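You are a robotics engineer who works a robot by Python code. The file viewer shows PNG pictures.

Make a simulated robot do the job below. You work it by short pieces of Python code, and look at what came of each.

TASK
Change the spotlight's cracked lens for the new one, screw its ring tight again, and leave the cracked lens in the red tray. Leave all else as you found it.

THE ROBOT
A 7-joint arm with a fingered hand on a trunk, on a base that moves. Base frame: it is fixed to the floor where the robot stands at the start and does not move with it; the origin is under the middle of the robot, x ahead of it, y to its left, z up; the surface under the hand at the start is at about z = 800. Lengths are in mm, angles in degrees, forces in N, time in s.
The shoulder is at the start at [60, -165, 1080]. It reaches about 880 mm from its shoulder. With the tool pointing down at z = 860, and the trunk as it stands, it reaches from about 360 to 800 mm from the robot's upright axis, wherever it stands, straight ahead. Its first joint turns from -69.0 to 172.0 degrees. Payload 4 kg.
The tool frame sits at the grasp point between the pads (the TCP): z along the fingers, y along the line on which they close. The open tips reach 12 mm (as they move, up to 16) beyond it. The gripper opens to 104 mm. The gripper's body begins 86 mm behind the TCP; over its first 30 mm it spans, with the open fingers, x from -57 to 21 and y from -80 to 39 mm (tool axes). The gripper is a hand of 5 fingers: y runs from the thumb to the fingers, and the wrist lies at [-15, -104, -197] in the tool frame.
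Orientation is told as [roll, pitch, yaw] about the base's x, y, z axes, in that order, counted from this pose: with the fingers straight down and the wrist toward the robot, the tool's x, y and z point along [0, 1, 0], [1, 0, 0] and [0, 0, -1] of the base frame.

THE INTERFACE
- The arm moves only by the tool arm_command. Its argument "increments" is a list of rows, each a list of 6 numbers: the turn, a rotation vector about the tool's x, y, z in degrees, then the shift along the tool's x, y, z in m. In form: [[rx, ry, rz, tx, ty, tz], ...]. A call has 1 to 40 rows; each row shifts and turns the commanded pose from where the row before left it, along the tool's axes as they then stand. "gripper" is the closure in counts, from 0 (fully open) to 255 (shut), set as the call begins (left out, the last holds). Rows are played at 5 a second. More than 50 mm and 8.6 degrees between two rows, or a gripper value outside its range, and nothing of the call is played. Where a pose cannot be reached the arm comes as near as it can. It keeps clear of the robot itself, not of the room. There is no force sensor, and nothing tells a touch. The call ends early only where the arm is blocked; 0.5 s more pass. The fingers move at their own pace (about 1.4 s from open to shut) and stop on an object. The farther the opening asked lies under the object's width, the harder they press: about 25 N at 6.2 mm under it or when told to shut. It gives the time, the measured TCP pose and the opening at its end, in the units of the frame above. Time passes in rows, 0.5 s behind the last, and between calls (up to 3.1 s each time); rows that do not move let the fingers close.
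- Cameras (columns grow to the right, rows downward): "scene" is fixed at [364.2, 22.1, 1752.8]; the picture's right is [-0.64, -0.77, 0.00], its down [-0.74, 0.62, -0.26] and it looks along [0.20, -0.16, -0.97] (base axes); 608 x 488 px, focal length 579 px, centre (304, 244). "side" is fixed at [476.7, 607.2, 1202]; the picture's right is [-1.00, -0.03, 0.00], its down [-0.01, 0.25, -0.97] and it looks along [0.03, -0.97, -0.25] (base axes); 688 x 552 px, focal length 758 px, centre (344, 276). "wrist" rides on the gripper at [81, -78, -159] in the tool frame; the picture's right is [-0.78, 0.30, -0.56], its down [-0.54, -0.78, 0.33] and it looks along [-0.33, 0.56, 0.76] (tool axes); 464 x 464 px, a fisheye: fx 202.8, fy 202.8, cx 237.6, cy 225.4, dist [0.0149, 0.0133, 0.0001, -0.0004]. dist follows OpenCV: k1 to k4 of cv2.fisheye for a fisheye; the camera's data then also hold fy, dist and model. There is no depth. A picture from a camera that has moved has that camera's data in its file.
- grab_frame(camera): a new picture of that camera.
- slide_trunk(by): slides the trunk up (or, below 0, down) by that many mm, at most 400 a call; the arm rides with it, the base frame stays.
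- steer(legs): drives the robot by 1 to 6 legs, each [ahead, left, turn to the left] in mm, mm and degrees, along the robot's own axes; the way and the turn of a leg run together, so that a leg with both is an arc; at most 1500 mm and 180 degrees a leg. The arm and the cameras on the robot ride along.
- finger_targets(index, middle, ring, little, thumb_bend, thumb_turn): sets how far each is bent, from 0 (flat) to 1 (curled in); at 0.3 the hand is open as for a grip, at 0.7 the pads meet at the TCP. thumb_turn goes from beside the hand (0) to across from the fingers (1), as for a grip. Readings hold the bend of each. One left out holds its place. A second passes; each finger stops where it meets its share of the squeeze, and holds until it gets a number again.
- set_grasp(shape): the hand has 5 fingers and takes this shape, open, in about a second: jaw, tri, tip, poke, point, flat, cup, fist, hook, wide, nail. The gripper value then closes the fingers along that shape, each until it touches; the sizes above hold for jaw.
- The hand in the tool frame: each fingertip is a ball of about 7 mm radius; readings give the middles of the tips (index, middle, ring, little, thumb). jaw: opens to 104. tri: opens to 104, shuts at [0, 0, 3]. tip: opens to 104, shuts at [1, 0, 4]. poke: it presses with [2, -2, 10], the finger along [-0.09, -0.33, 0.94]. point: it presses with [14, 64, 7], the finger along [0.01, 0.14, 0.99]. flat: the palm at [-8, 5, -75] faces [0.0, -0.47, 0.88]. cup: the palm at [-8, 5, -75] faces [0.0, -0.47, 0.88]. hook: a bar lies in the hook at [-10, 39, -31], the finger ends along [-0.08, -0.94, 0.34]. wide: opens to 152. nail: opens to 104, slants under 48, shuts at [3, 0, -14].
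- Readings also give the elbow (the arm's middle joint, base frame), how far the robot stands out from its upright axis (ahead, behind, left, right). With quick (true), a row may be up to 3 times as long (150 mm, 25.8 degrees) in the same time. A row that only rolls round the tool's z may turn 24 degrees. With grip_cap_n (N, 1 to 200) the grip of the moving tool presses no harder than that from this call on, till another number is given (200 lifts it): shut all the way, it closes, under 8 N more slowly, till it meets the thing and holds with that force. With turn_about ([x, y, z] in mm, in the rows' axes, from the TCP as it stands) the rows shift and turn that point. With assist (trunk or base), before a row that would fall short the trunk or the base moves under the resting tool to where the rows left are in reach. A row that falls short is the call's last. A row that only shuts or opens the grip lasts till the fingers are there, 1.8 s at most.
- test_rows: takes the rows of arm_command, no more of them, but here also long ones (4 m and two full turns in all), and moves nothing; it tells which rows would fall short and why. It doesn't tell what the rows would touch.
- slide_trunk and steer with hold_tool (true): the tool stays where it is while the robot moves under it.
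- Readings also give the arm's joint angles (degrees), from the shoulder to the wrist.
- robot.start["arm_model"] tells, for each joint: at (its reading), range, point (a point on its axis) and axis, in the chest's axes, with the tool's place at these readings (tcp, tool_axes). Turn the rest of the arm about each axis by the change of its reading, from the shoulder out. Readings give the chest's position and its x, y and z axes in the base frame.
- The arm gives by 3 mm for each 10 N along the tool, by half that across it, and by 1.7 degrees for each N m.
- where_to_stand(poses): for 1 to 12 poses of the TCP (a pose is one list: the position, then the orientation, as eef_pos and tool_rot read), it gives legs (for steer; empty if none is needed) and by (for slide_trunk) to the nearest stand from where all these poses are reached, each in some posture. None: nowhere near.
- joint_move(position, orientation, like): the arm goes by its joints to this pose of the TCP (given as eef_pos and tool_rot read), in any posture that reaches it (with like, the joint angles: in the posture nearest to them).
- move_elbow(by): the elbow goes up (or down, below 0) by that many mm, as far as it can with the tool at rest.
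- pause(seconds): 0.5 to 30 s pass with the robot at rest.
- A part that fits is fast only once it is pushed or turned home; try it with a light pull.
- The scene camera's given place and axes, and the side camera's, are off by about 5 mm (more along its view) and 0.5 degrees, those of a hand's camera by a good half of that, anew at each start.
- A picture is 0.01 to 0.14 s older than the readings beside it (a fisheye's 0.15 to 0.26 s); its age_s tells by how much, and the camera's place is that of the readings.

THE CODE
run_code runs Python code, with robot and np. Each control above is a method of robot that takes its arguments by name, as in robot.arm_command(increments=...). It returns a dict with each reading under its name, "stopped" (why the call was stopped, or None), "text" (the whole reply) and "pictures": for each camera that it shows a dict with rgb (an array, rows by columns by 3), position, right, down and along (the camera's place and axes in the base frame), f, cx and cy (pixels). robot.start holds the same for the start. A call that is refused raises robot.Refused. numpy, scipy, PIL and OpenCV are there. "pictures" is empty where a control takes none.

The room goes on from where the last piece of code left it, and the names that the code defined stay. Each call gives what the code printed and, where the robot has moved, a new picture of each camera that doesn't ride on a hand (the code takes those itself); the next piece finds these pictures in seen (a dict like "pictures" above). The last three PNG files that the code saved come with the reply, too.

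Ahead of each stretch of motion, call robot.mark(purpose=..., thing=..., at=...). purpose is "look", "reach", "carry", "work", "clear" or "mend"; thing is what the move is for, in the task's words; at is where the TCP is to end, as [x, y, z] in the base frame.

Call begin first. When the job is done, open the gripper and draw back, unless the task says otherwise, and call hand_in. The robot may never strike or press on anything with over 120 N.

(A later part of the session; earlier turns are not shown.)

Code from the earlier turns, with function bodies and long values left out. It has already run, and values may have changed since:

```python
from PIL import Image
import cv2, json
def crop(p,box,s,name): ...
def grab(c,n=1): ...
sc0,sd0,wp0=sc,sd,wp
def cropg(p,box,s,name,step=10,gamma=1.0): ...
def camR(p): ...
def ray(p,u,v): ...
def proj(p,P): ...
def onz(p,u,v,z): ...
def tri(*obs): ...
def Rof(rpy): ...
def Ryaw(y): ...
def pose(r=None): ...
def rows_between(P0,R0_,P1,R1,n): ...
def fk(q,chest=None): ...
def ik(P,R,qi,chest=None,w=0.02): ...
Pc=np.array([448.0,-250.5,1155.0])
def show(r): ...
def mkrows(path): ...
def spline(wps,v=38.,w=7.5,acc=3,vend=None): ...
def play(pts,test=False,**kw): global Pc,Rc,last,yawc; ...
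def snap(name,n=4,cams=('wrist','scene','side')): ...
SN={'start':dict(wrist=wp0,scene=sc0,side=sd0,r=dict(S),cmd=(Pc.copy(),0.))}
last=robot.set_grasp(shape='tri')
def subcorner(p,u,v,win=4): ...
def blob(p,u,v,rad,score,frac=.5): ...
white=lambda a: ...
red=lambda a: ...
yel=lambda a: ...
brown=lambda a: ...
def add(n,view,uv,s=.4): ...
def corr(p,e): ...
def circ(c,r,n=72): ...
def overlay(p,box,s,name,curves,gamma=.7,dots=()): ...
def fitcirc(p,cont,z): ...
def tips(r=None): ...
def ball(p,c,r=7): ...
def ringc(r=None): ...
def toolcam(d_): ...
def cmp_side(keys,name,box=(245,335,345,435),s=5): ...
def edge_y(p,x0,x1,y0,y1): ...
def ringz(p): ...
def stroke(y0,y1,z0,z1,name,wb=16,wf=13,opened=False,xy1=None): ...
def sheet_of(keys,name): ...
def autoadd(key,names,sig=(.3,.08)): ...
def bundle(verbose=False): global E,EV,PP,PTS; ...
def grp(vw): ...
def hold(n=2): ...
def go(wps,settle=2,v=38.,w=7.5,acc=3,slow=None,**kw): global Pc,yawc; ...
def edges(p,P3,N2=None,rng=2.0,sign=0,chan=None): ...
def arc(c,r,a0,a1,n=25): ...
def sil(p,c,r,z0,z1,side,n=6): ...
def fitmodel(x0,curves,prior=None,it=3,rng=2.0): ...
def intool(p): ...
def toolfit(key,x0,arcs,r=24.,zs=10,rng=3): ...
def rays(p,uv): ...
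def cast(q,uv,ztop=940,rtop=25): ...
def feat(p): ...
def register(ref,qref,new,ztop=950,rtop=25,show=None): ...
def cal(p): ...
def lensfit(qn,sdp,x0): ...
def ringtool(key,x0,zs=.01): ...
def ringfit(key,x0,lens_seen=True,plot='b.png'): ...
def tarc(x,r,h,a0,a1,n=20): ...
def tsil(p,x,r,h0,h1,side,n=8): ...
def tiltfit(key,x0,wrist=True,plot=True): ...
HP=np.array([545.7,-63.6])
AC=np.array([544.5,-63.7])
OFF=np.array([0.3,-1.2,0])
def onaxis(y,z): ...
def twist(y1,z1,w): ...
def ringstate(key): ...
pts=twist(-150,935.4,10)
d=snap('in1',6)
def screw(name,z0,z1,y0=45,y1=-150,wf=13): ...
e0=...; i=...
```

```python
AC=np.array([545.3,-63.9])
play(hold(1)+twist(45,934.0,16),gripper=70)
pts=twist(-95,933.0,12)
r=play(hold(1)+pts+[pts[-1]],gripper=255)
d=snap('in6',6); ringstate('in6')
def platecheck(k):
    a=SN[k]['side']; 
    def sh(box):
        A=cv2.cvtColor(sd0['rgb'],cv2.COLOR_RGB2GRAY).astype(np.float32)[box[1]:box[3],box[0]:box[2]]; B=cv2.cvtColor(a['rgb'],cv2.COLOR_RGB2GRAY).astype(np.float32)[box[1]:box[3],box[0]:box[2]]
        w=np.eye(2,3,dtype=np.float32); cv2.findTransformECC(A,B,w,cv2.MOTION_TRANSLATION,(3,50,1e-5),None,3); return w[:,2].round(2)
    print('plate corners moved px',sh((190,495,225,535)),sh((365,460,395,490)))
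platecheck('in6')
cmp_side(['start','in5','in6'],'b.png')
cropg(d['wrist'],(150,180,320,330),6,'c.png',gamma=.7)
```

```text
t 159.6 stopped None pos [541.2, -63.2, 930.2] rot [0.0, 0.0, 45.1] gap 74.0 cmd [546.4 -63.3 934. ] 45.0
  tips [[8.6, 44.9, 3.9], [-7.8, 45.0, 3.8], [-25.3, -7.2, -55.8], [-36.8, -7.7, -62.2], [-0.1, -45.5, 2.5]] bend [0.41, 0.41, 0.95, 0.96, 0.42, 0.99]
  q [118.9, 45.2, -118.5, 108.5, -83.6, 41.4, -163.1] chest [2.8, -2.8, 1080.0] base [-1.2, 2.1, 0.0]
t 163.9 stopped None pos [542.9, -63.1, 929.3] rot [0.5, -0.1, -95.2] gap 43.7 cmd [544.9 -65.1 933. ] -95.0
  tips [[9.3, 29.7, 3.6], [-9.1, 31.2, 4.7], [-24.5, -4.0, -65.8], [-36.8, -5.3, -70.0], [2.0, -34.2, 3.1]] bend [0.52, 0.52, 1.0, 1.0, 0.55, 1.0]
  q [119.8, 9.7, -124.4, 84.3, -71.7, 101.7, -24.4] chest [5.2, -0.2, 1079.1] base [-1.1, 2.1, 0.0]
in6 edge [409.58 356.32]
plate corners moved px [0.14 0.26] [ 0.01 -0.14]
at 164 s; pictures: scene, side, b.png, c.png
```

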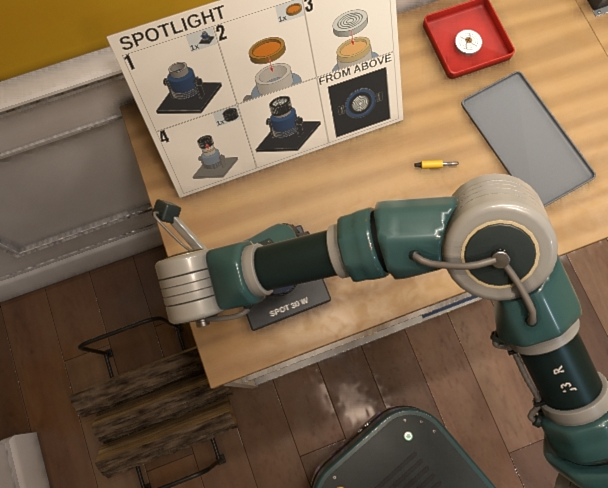

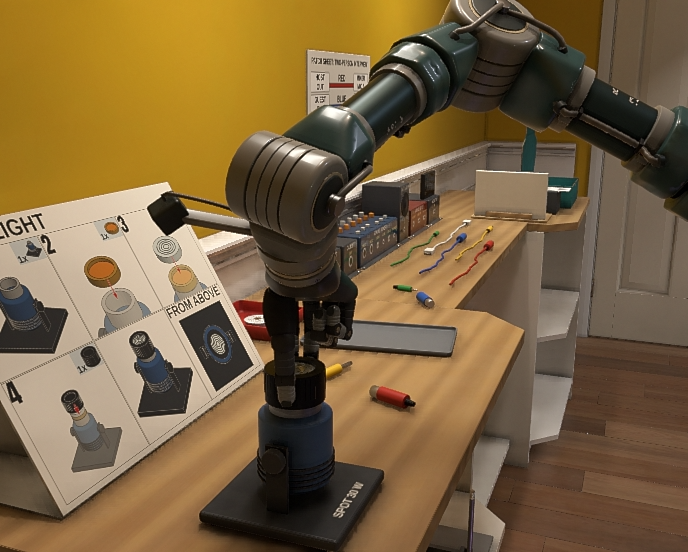

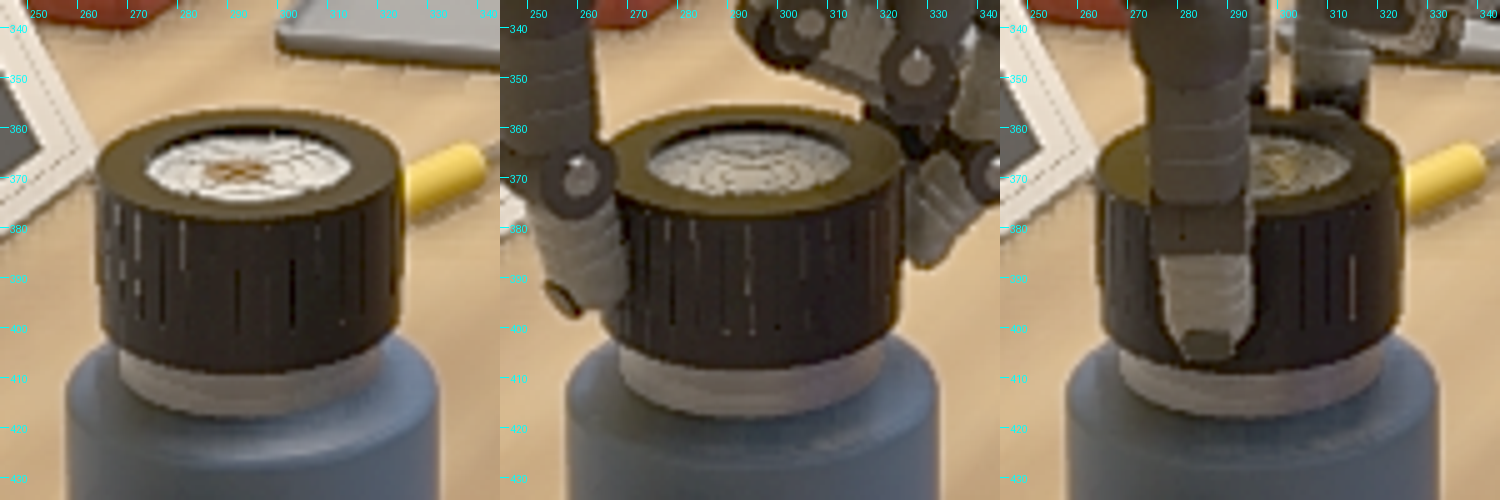

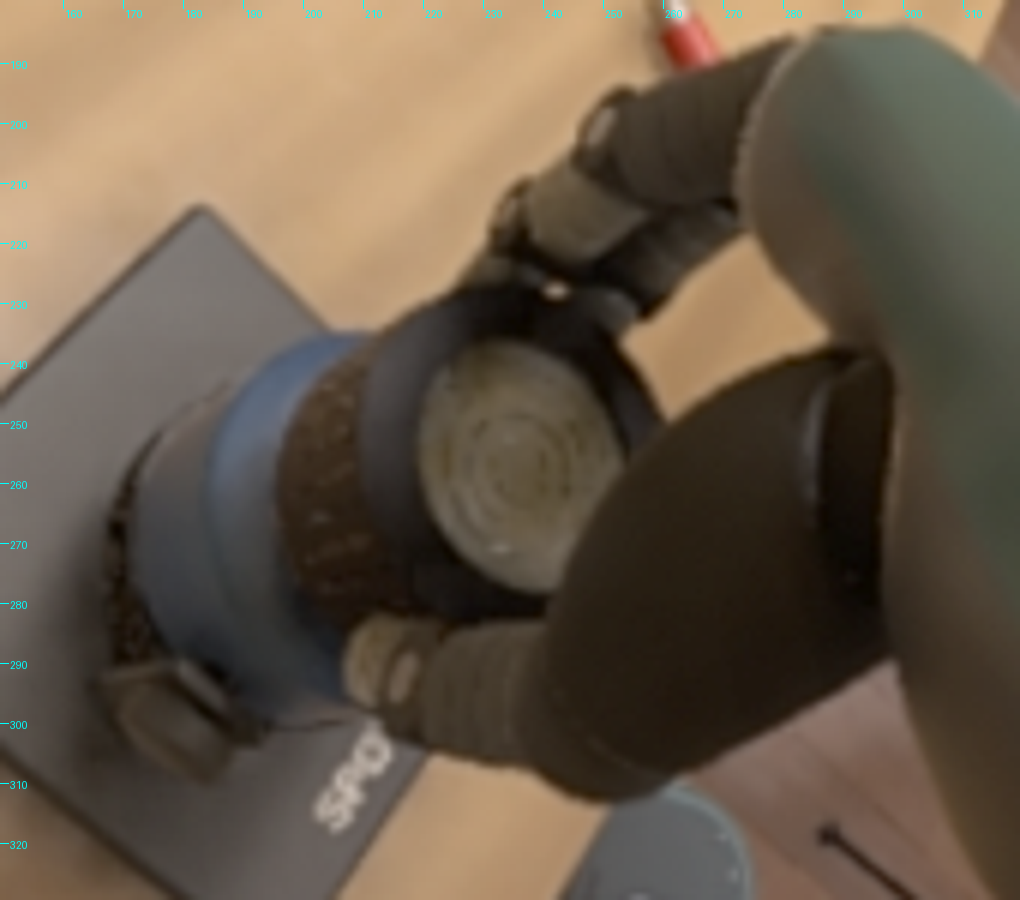

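```python
for k,y in (('in7',-118),('in8',-135)):
    pts=twist(y,933.0,5)
    r=play(pts+[pts[-1]]*2)
    d=snap(k,10); ringstate(k); platecheck(k)
    if r['stopped'] or abs(r['tool_rot'][2]-y)>2.5: break
def cmp2(keys,name,cam,box,s,gamma=.5):
    ims=[cropg(SN[k][cam],box,s,None,gamma=gamma) for k in keys if k in SN]
    W=Image.new('RGB',(sum(i.width for i in ims),ims[0].height)); x=0
    for i in ims: W.paste(i,(x,0)); x+=i.width
    W.save(name)
cmp2(['in6','in7','in8'],'a.png','side',(255,350,335,420),6.5,.45)
cmp2(['in6','in7','in8'],'b.png','wrist',(185,215,265,310),6.5,.5)
```

```text
t 165.6 stopped None pos [543.3, -64.9, 929.6] rot [0.4, -0.1, -118.3] gap 43.7 cmd [544.5 -64.8 933. ] -118.0
  tips [[9.3, 29.7, 3.6], [-9.1, 31.2, 4.7], [-24.5, -4.0, -65.8], [-36.8, -5.3, -70.0], [-0.9, -33.9, 3.3]] bend [0.53, 0.52, 1.0, 1.0, 0.55, 1.0]
  q [116.5, 7.7, -124.6, 73.6, -61.1, 108.0, -9.6] chest [6.7, -1.0, 1078.9] base [-1.2, 2.1, 0.0]
in7 edge [409.51 356.14]
plate corners moved px [0.14 0.39] [ 0.09 -0.1 ]
t 167.1 stopped None pos [543.3, -65.4, 929.5] rot [0.4, 0.1, -135.3] gap 43.9 cmd [544.2 -64.5 933. ] -135.0
  tips [[9.4, 29.4, 4.3], [-9.1, 31.2, 4.7], [-24.5, -4.0, -65.8], [-36.8, -5.3, -70.0], [-1.5, -34.4, 2.2]] bend [0.53, 0.52, 1.0, 1.0, 0.55, 1.0]
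  q [114.2, 7.5, -124.7, 66.8, -53.6, 110.7, 2.0] chest [6.2, -1.2, 1078.9] base [-1.2, 2.1, 0.0]
in8 edge [409.49 356.26]
plate corners moved px [0.08 0.48] [ 0.12 -0.06]
at 167 s; pictures: scene, side, a.png, b.png
```

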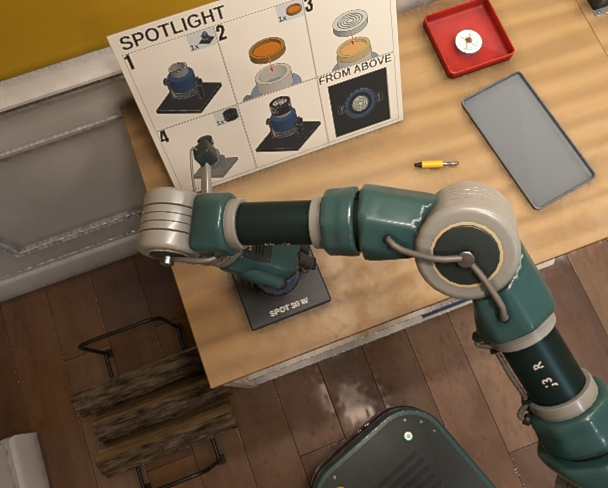

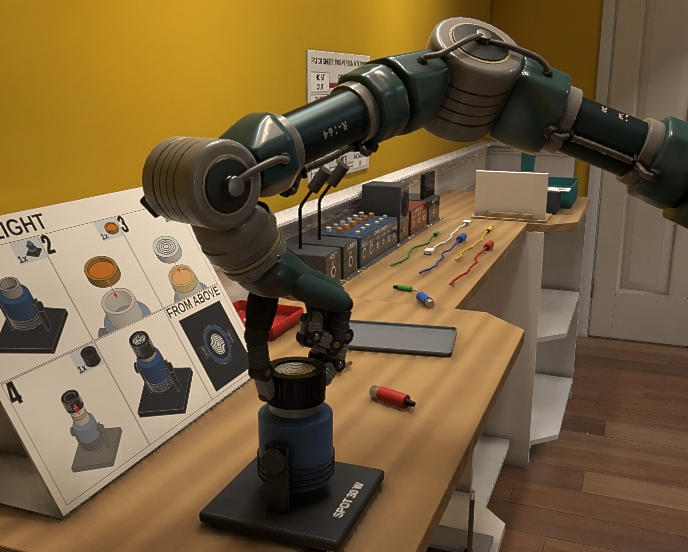

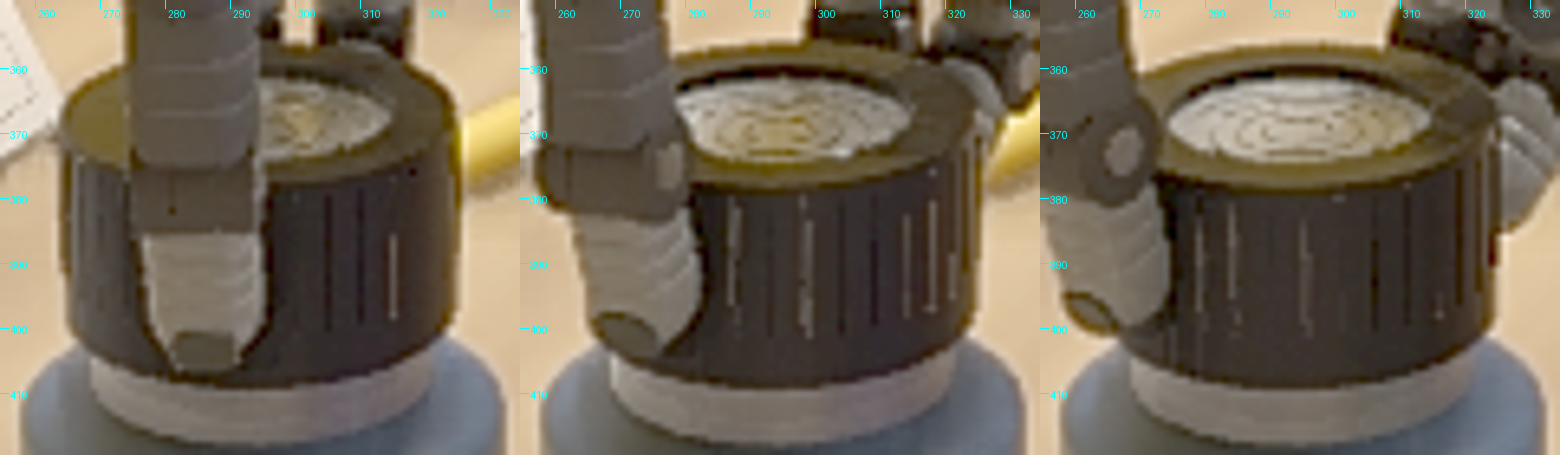

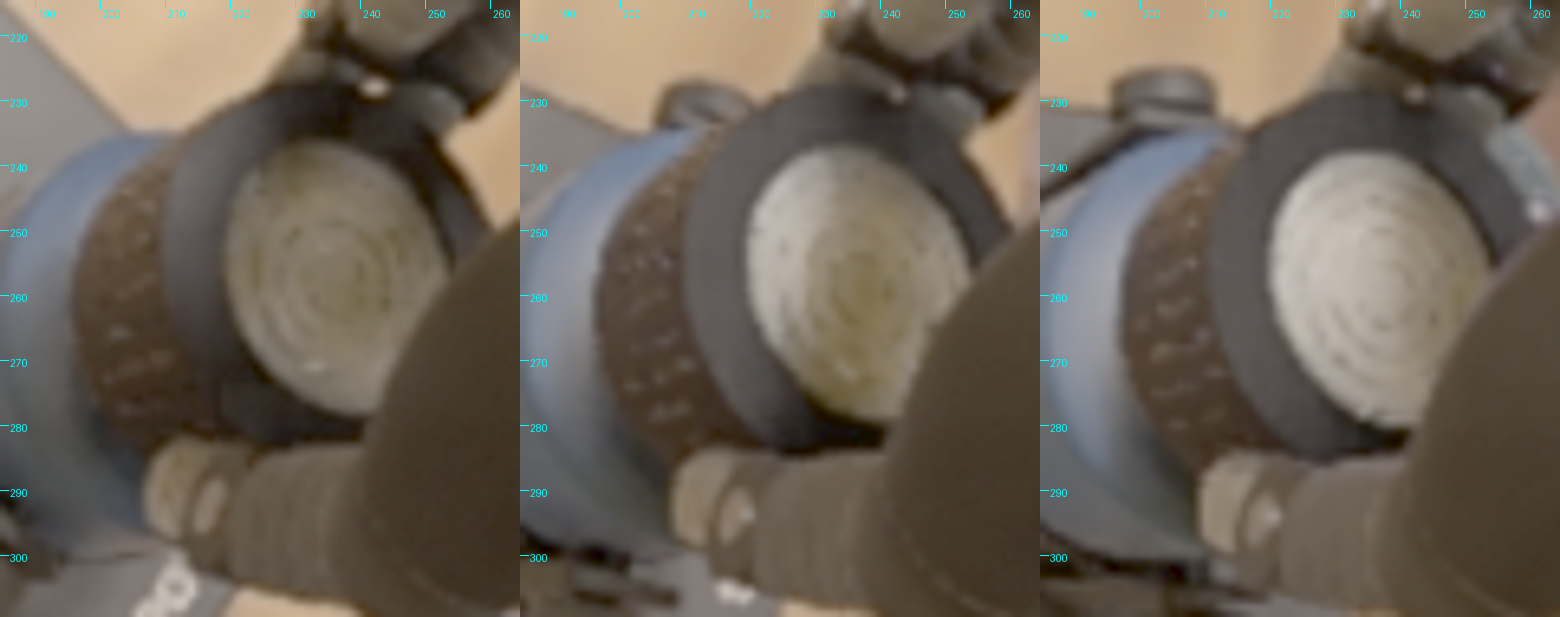

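```python
for k,y in (('in9',-153),('in10',-170)):
    pts=twist(y,932.9,5)
    t=robot.test_rows(increments=mkrows([(np.array(a[:3]),Ryaw(a[3])) for a in pts]))
    if 'would fall short' in t: print(t['text']); break
    r=play(pts+[pts[-1]]*2)
    d=snap(k,10); ringstate(k); platecheck(k)
    if r['stopped'] or abs(r['tool_rot'][2]-y)>2.5: break
cmp2(['in8','in9','in10'],'a.png','side',(255,350,335,420),6.5,.45)
cmp2(['in8','in9','in10'],'b.png','wrist',(185,215,265,310),6.5,.5)
```

```text
t 168.6 stopped None pos [541.5, -64.7, 930.4] rot [0.3, 0.2, -153.2] gap 43.2 cmd [544.1 -64.2 932.9] -153.0
  tips [[9.4, 29.4, 4.3], [-8.1, 29.8, 3.8], [-24.5, -4.0, -65.8], [-36.8, -5.3, -70.0], [-1.3, -34.7, 2.6]] bend [0.54, 0.52, 1.0, 1.0, 0.55, 1.0]
  q [112.8, 8.1, -126.1, 61.9, -44.7, 110.6, 15.3] chest [6.0, -2.2, 1081.4] base [-1.2, 2.1, 0.0]
in9 edge [409.5  356.31]
plate corners moved px [0.12 0.49] [ 0.08 -0.07]
t 170.5 stopped None pos [540.7, -64.0, 930.2] rot [0.4, 0.1, -170.0] gap 43.2 cmd [544.1 -63.8 932.9] -170.0
  tips [[9.4, 29.4, 4.3], [-8.1, 29.8, 3.8], [-24.5, -4.0, -65.8], [-36.8, -5.3, -70.0], [-1.3, -34.7, 2.6]] bend [0.54, 0.52, 1.0, 1.0, 0.55, 1.0]
  q [111.7, 10.1, -126.0, 59.5, -37.7, 108.9, 28.9] chest [5.8, -2.6, 1081.3] base [-1.2, 2.1, 0.0]
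in10 edge [409.52 356.47]
plate corners moved px [0.15 0.51] [ 0.01 -0.06]
at 170 s; pictures: scene, side, a.png, b.png
```

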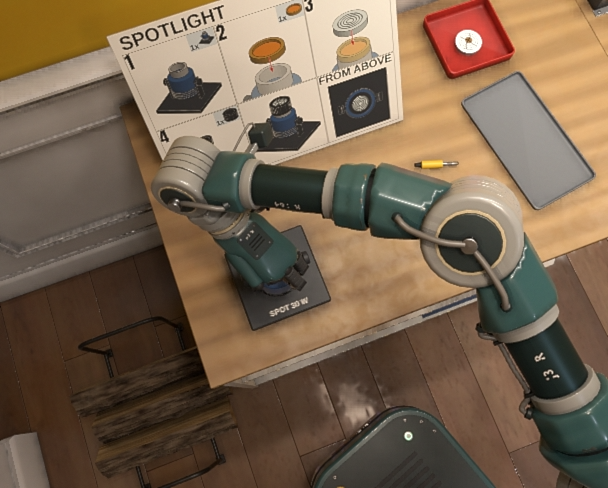

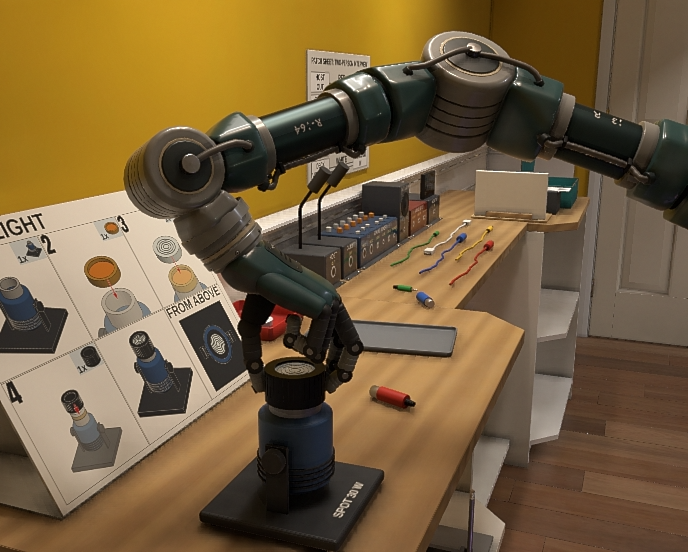

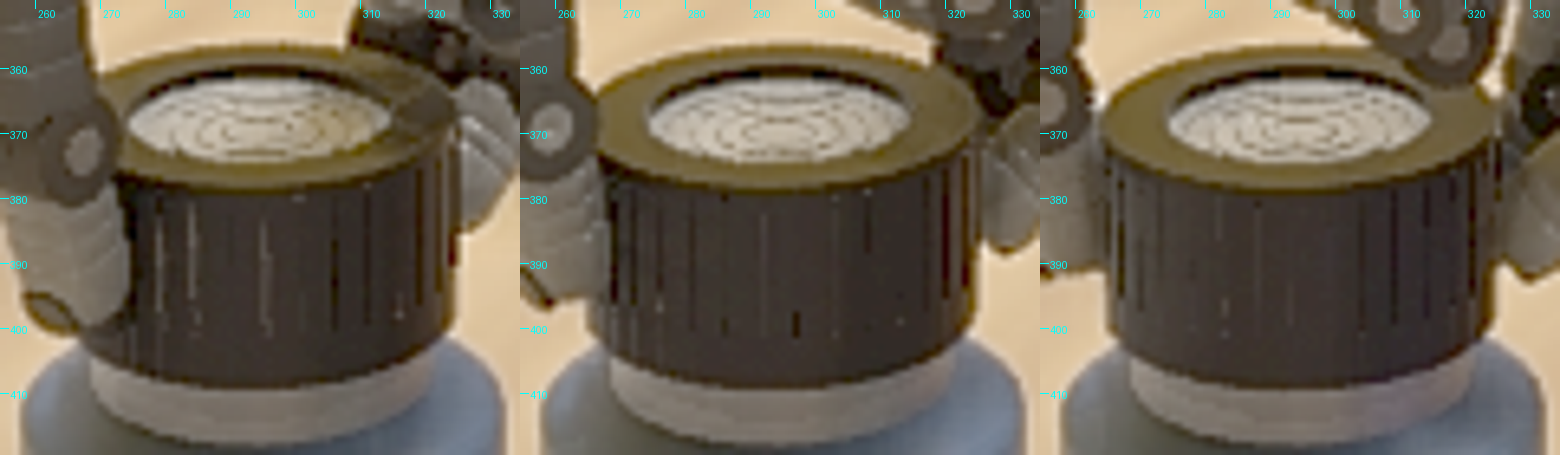

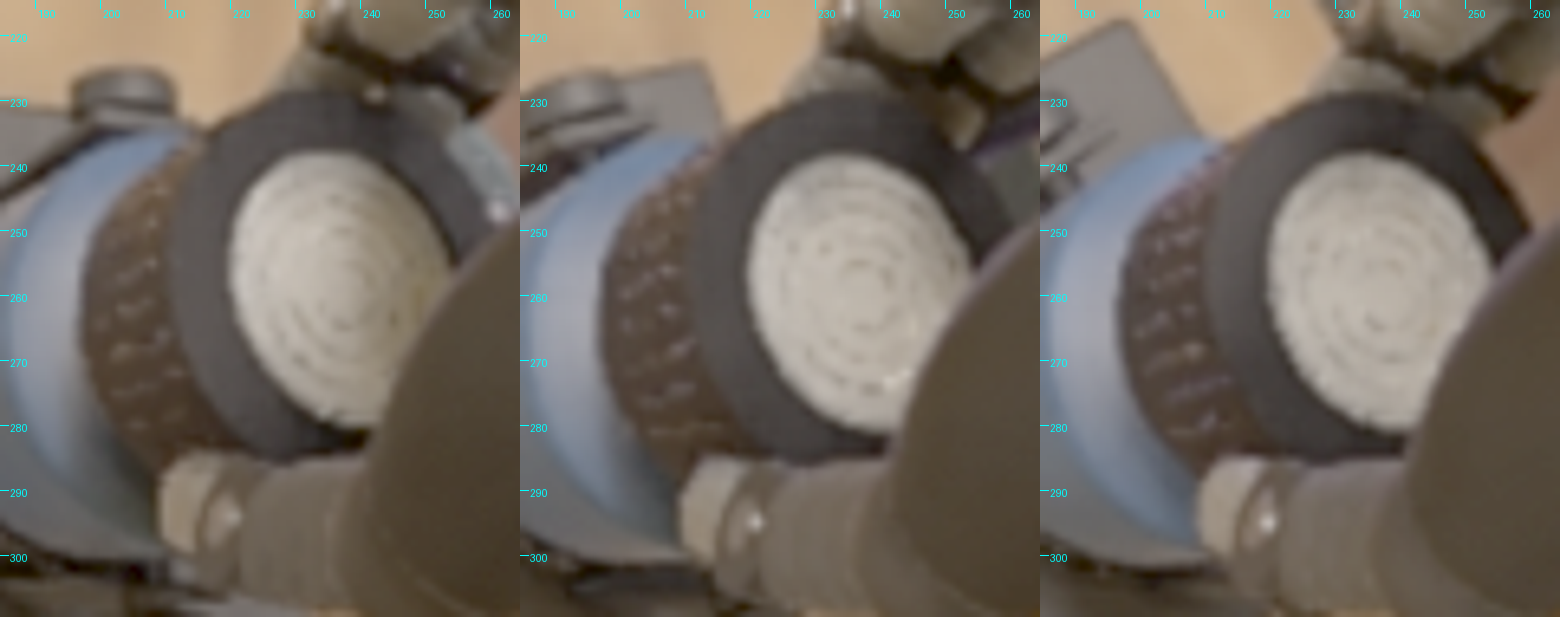

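```python
play(hold(1)+twist(-90,935.0,16),gripper=70)
snap('in11o',6)
pts=twist(-120,934.8,5)
r=play(hold(1)+pts+[pts[-1]]*2,gripper=255)
d=snap('in11',10); ringstate('in11'); platecheck('in11')
cmp2(['in10','in11o','in11'],'a.png','side',(255,350,335,420),6.5,.45)
cmp2(['in10','in11o','in11'],'b.png','wrist',(185,215,265,310),6.5,.5)
```

```text
t 173.3 stopped None pos [540.5, -63.6, 931.2] rot [0.1, 0.0, -89.9] gap 75.6 cmd [545.  -65.1 935. ] -90.0
  tips [[8.9, 45.2, 3.9], [-8.7, 44.5, 4.3], [-25.0, -7.1, -55.0], [-35.9, -7.5, -62.3], [-0.2, -45.7, 3.4]] bend [0.41, 0.41, 0.95, 0.96, 0.4, 0.99]
  q [120.2, 10.5, -123.9, 86.6, -74.1, 100.5, -28.0] chest [3.6, -1.3, 1080.5] base [-1.2, 2.1, 0.0]
t 176.4 stopped None pos [540.5, -63.5, 931.1] rot [0.2, -0.1, -119.0] gap 42.2 cmd [544.4 -64.8 934.8] -120.0
  tips [[11.5, 29.2, 3.6], [-7.3, 28.6, 4.2], [-24.9, -4.3, -66.3], [-37.5, -4.8, -70.9], [-3.5, -35.0, 2.7]] bend [0.52, 0.53, 1.0, 1.0, 0.57, 1.0]
  q [116.2, 7.8, -124.2, 73.4, -61.0, 108.4, -9.2] chest [4.0, -1.1, 1079.9] base [-1.2, 2.1, 0.0]
in11 edge [409.58 356.61]
plate corners moved px [0.17 0.37] [ 0.14 -0.09]
at 176 s; pictures: scene, side, a.png, b.png
```

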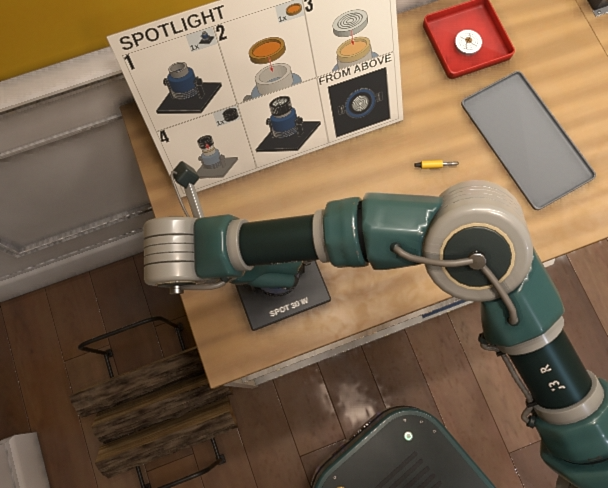

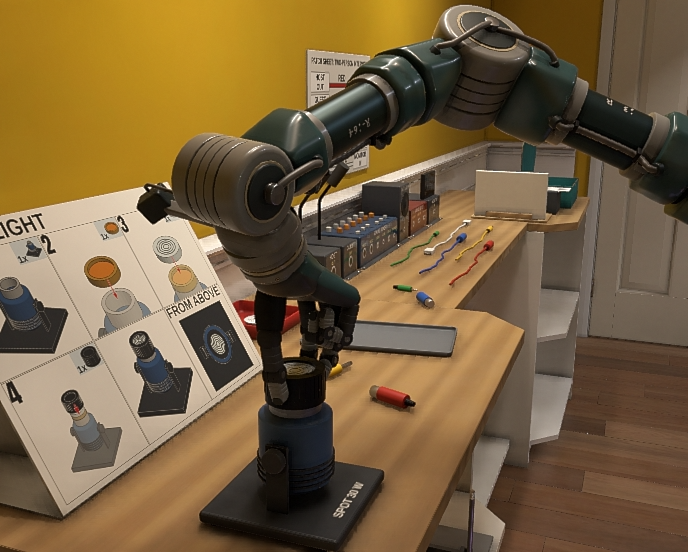

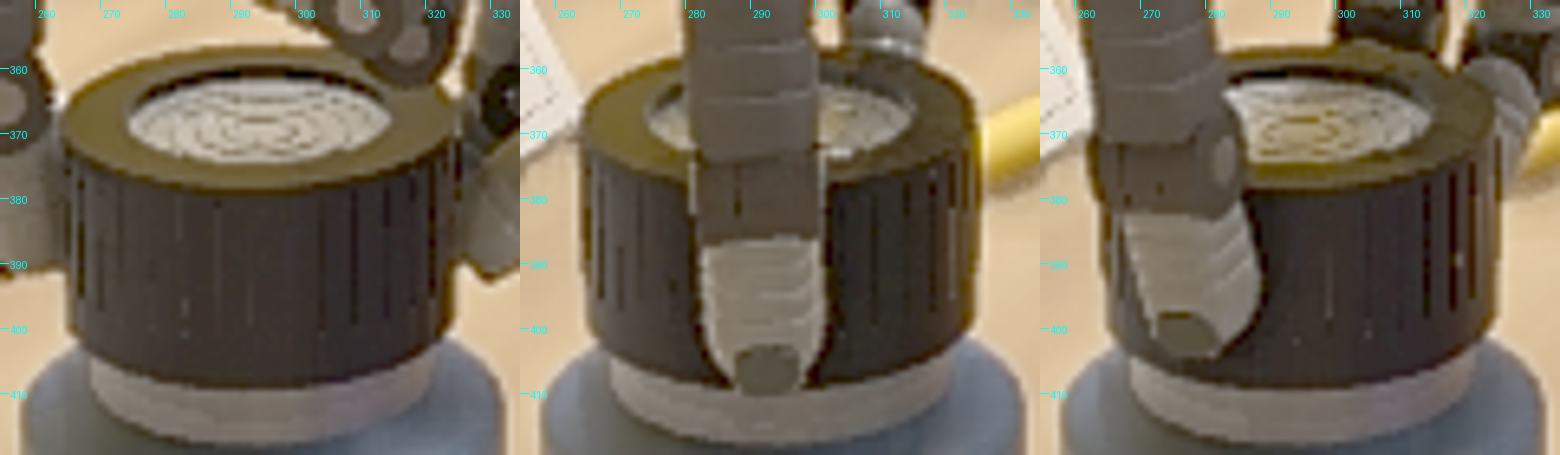

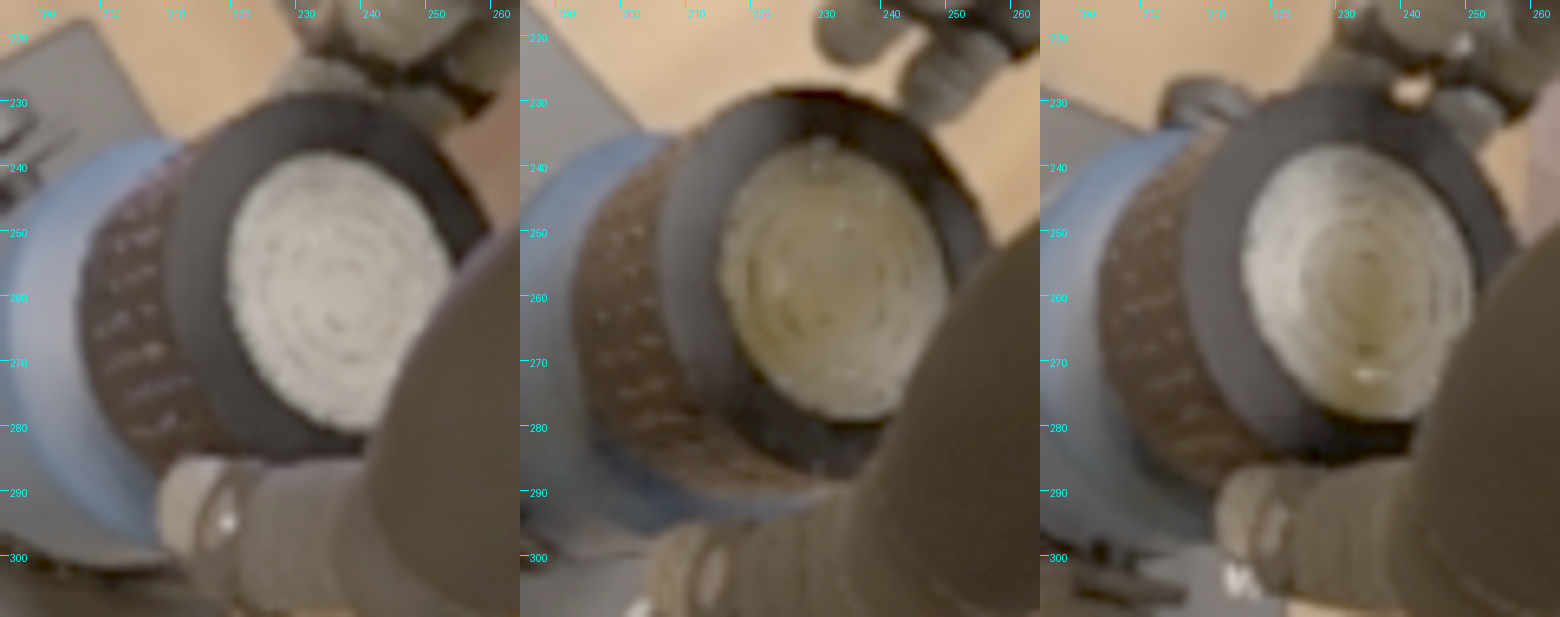

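```python
pts=twist(-132,934.8,3)
r=play(pts+[pts[-1]]*2)
d=snap('in12',10); ringstate('in12'); platecheck('in12')
cmp2(['in11','in12'],'a.png','side',(255,350,335,420),9,.45)
def ribs(k): 
    g=SN[k]['side']['rgb'].astype(float).mean(2)[382:399,291:323]; return g-cv2.GaussianBlur(g,(0,0),2)
for a,b in (('in9','in10'),('in10','in11'),('in11','in12')): print(a,b,np.corrcoef(ribs(a).ravel(),ribs(b).ravel())[0,1].round(2))
```

```text
t 177.9 stopped None pos [538.7, -60.6, 932.0] rot [-0.3, -0.1, -130.7] gap 41.6 cmd [544.3 -64.6 934.8] -132.0
  tips [[8.8, 29.6, 4.2], [-9.1, 27.3, 3.0], [-24.9, -4.3, -66.3], [-37.5, -4.8, -70.9], [-2.9, -33.6, 2.8]] bend [0.53, 0.55, 1.0, 1.0, 0.58, 1.0]
  q [115.2, 7.1, -125.7, 68.6, -54.1, 109.7, -1.8] chest [2.7, 0.2, 1080.9] base [-1.3, 2.2, 0.0]
in12 edge [409.6  356.58]
plate corners moved px [0.14 0.47] [ 0.16 -0.03]
in9 in10 -0.02
in10 in11 0.56
in11 in12 0.35
at 178 s; pictures: scene, side, a.png
```

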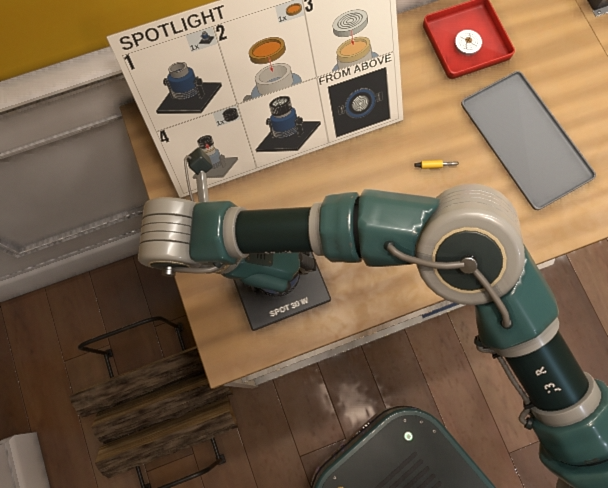

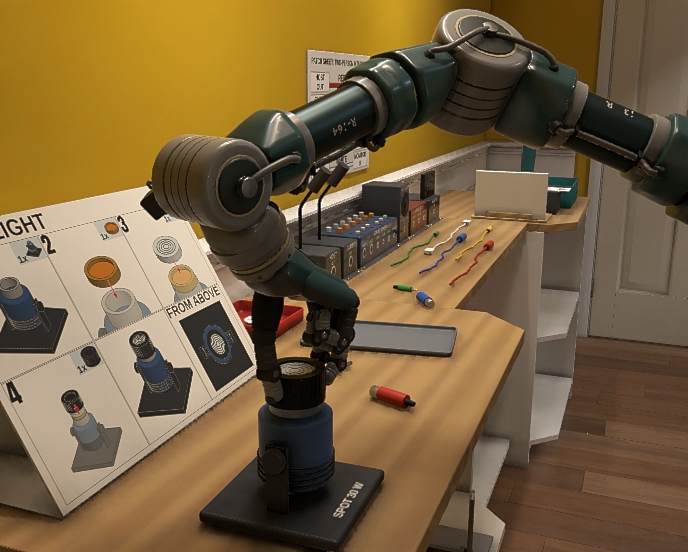

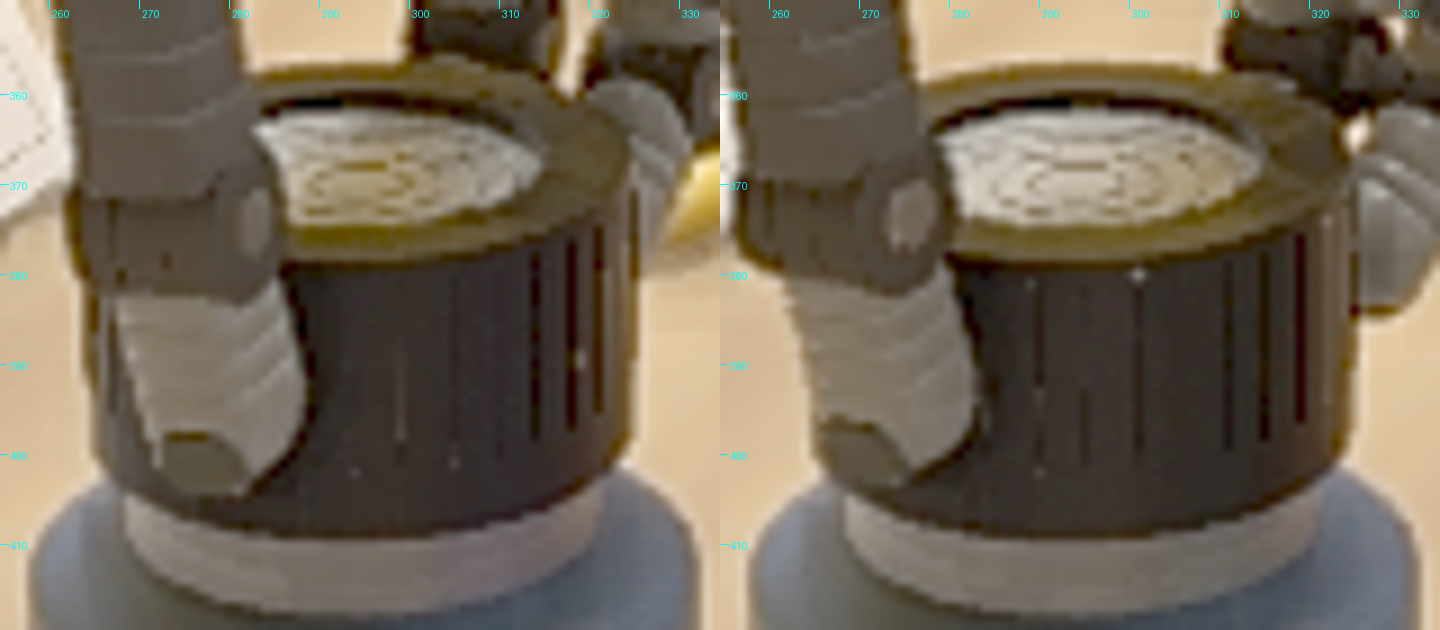

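```python
pts=twist(-143,934.8,3)
r=play(pts+[pts[-1]]*2)
d=snap('in13',10); ringstate('in13'); platecheck('in13')
cmp2(['in12','in13'],'a.png','side',(255,350,335,420),9,.45)
cmp2(['in11','in12','in13'],'b.png','wrist',(185,215,265,310),6.5,.5)
print(np.corrcoef(ribs('in12').ravel(),ribs('in13').ravel())[0,1].round(2))
```

```text
t 179.4 stopped None pos [537.8, -61.0, 930.9] rot [-0.4, -0.3, -141.2] gap 41.5 cmd [544.2 -64.4 934.8] -143.0
  tips [[8.5, 29.6, 4.5], [-9.1, 27.3, 3.0], [-24.9, -4.3, -66.3], [-37.5, -4.8, -70.9], [-2.9, -33.6, 2.8]] bend [0.53, 0.55, 1.0, 1.0, 0.58, 1.0]
  q [113.9, 7.1, -125.7, 64.8, -49.3, 111.0, 6.0] chest [2.9, 0.1, 1080.9] base [-1.2, 2.1, 0.0]
in13 edge [409.62 356.63]
plate corners moved px [0.14 0.45] [ 0.16 -0.01]
0.0
at 179 s; pictures: scene, side, a.png, b.png
```

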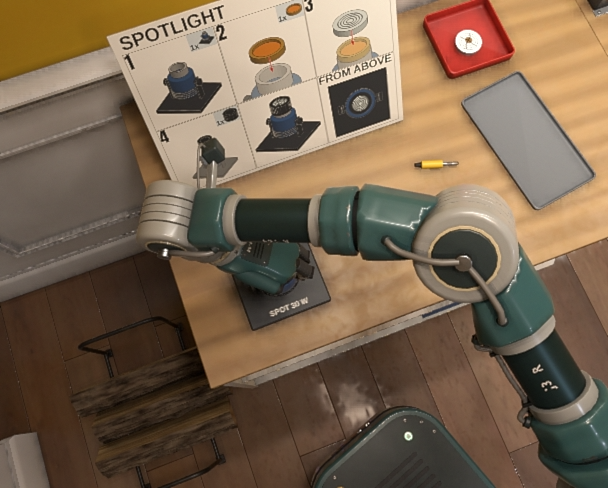

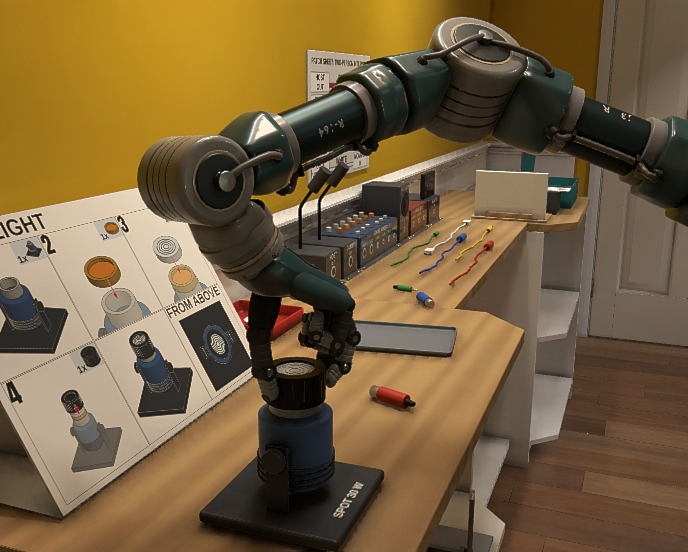

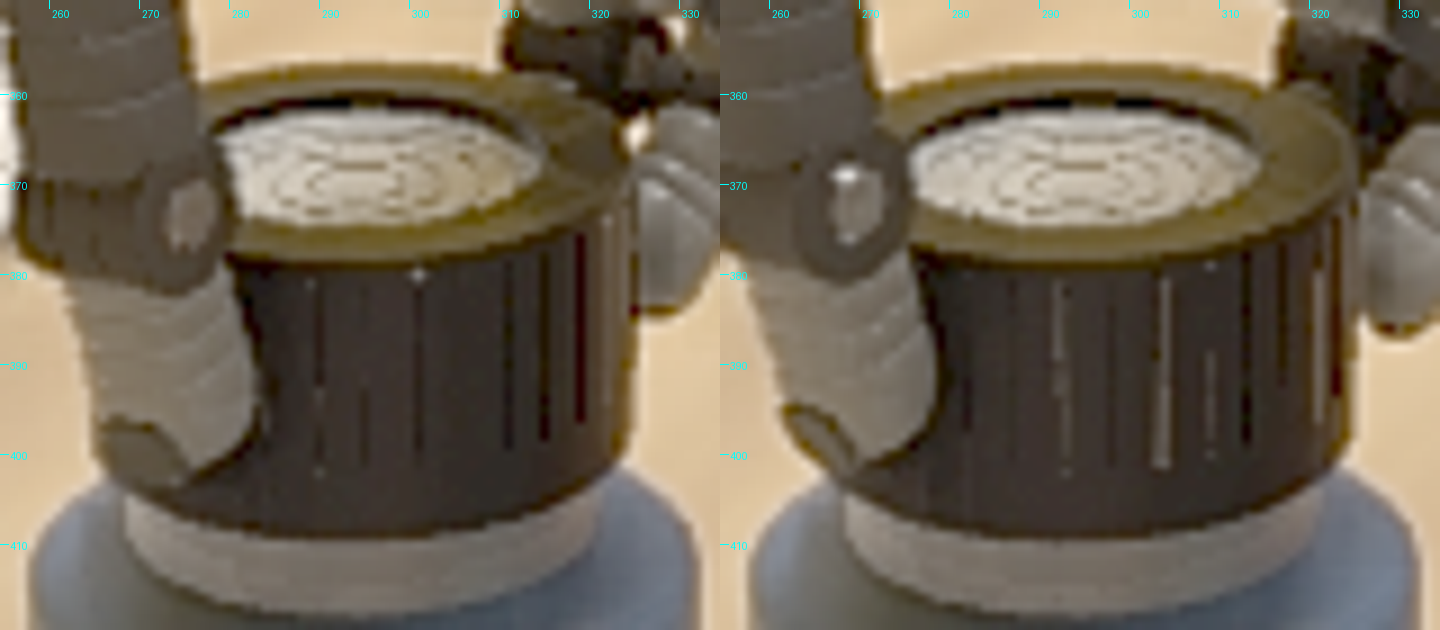

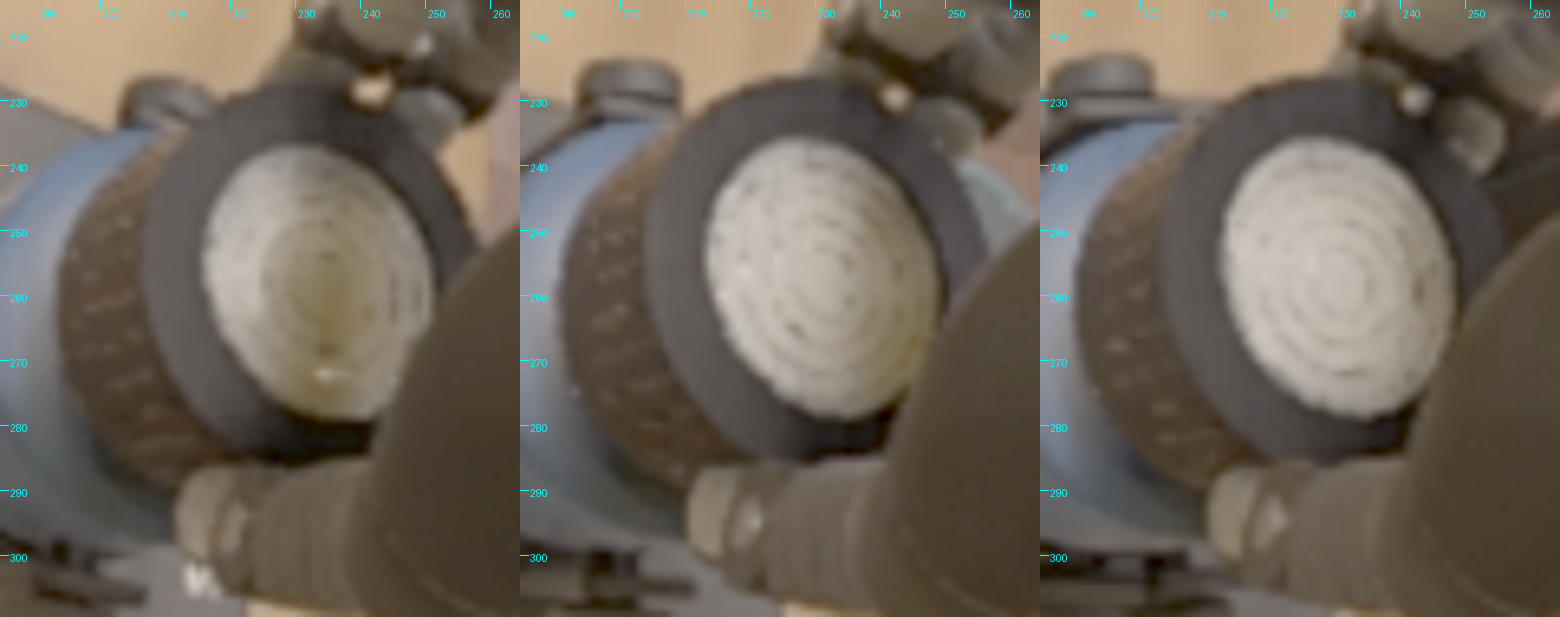

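```python
pts=twist(-155,934.8,3)
r=play(pts+[pts[-1]]*2)
d=snap('in14',10); ringstate('in14'); platecheck('in14')
cmp2(['in13','in14'],'a.png','side',(255,350,335,420),9,.45)
print(np.corrcoef(ribs('in13').ravel(),ribs('in14').ravel())[0,1].round(2))
```

```text
t 180.9 stopped None pos [538.8, -57.0, 931.1] rot [-0.4, -0.2, -153.7] gap 40.6 cmd [544.1 -64.1 934.8] -155.0
  tips [[7.4, 28.8, 4.3], [-10.0, 23.0, 2.0], [-24.9, -4.3, -66.3], [-37.5, -4.8, -70.9], [-1.1, -33.8, 3.6]] bend [0.53, 0.58, 1.0, 1.0, 0.58, 1.0]
  q [112.6, 7.9, -125.6, 61.4, -43.7, 111.0, 15.7] chest [2.7, 0.7, 1079.4] base [-1.2, 2.2, 0.0]
in14 edge [408.51 355.64]
plate corners moved px [-3.81 -3.99] [0.  1.5]
-0.02
at 181 s; pictures: scene, side, a.png
```

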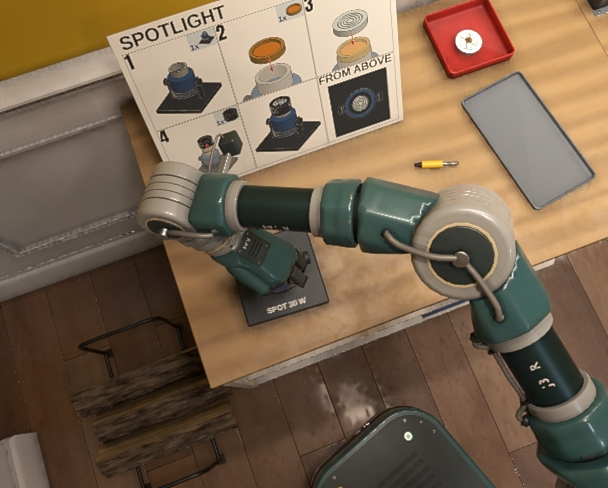

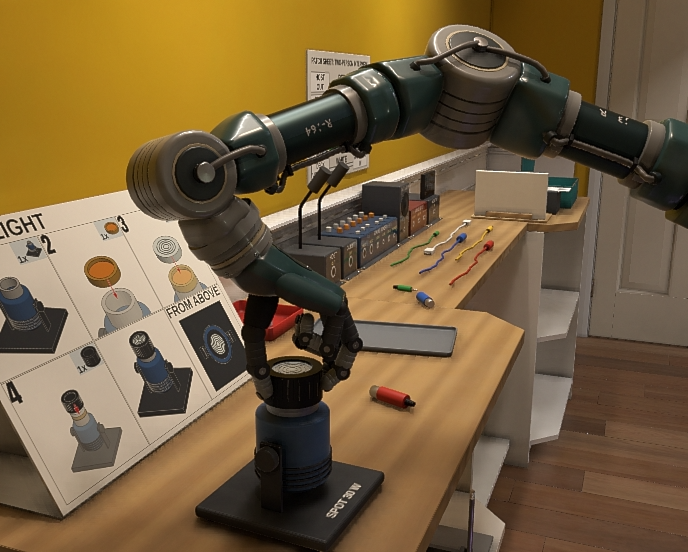

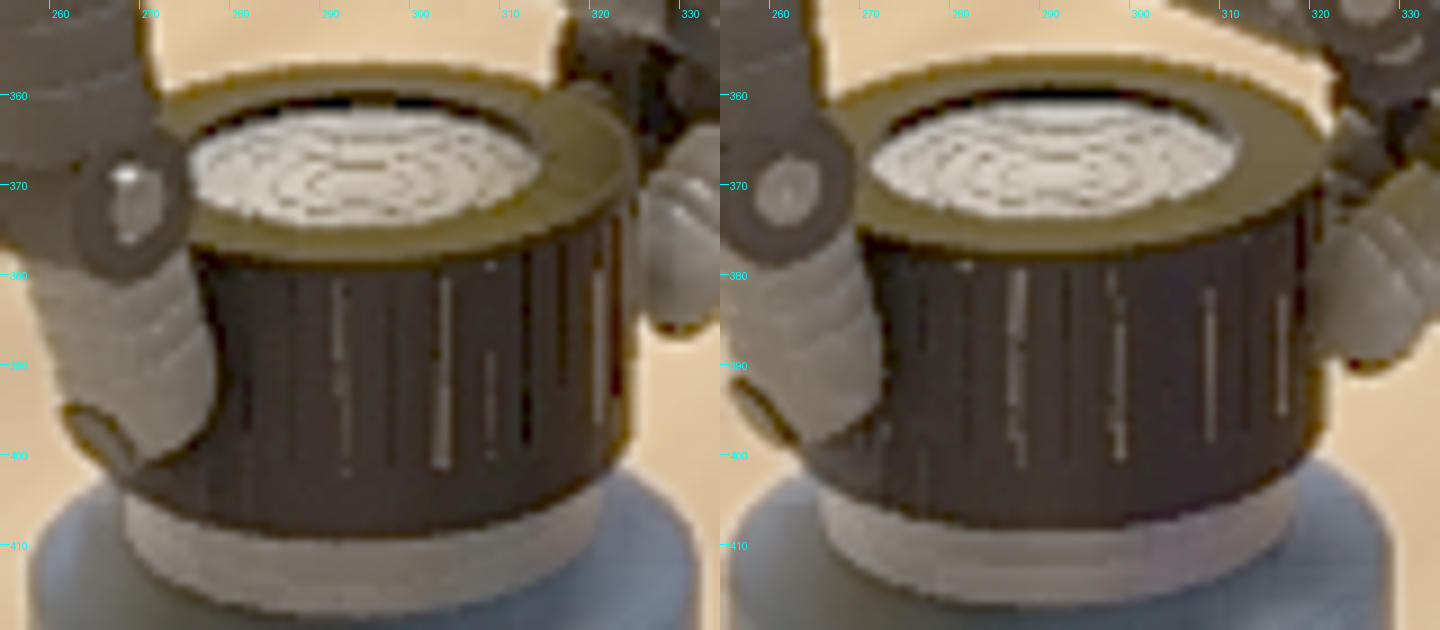

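```python
robot.mark(purpose='clear',thing="the spotlight's ring",at=[470,-230,1090])
r=play(hold(1),gripper=0)
r=go([[544,-64,1010,-152],[475,-230,1095,-70]],v=30,settle=1)
d=snap('end',10); sdp,scp=d['side'],d['scene']
def final(scp,sdp,x0): return fitmodel(x0,[(sdp,lambda x:tarc(x,28.9,31,215,325)),(sdp,lambda x:tarc(x,28.9,31,30,150)),(sdp,lambda x:tarc(x,28.5,0,15,165)),(scp,lambda x:tarc(x,19.4,31,0,360,40)),(sdp,lambda x:tsil(sdp,x,28.5,1,9,-1)),(sdp,lambda x:tsil(sdp,x,28.5,1,9,1))],rng=2.5,it=4)
final(sc0,sd0,[542.5,-62.1,911.8,0,0]); final(scp,sdp,[544.5,-64,911.8,0,0])
cmp2(['start','end'],'a.png','side',(190,340,400,552),3.6,.6)
cmp2(['start','end'],'b.png','scene',(215,215,340,340),6,.8)
cropg(scp,(400,0,608,270),4,'c.png',gamma=.9)
```

```text
t 182.9 stopped None pos [537.9, -64.7, 931.1] rot [-0.1, 0.0, -154.9] gap 102.7 cmd [544.1 -64.1 934.8] -155.0
  tips [[7.4, 54.2, 4.0], [-9.2, 58.7, 4.1], [-25.3, -6.3, -55.4], [-36.2, -7.3, -62.3], [-0.6, -60.1, 1.9]] bend [0.32, 0.3, 0.95, 0.97, 0.3, 0.97]
  q [112.8, 8.4, -125.8, 61.8, -43.6, 110.8, 16.8] chest [2.2, -1.1, 1081.0] base [-1.2, 2.1, 0.0]
t 186.5 stopped None pos [469.1, -228.8, 1094.3] rot [0.2, 0.1, -70.2] gap 102.7 cmd [ 475. -230. 1095.] -70.0
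  tips [[7.4, 54.2, 4.0], [-9.2, 58.7, 4.1], [-25.3, -6.3, -55.4], [-36.6, -8.5, -61.7], [-0.6, -60.1, 1.9]] bend [0.32, 0.3, 0.95, 0.96, 0.3, 0.97]
  q [149.7, 40.5, -127.8, 108.9, -80.3, 104.0, -61.1] chest [2.0, -3.5, 1079.9] base [-1.2, 2.1, 0.0]
fit [542.4  -62.03 911.89   0.14  -0.19] +- [0.09 0.16 0.08 0.15 0.2 ] [(-0.05, 0.11), (0.06, 0.19), (-0.02, 0.14), (0.05, 0.19), (0.02, 0.34), (0.21, 0.35)]
fit [545.31 -64.35 911.88   0.18  -0.36] +- [0.11 0.15 0.08 0.15 0.2 ] [(-0.02, 0.13), (0.01, 0.32), (-0.02, 0.14), (0.02, 0.19), (-0.18, 0.3), (0.62, 0.14)]
at 186 s; pictures: scene, side, a.png, b.png, c.png
```

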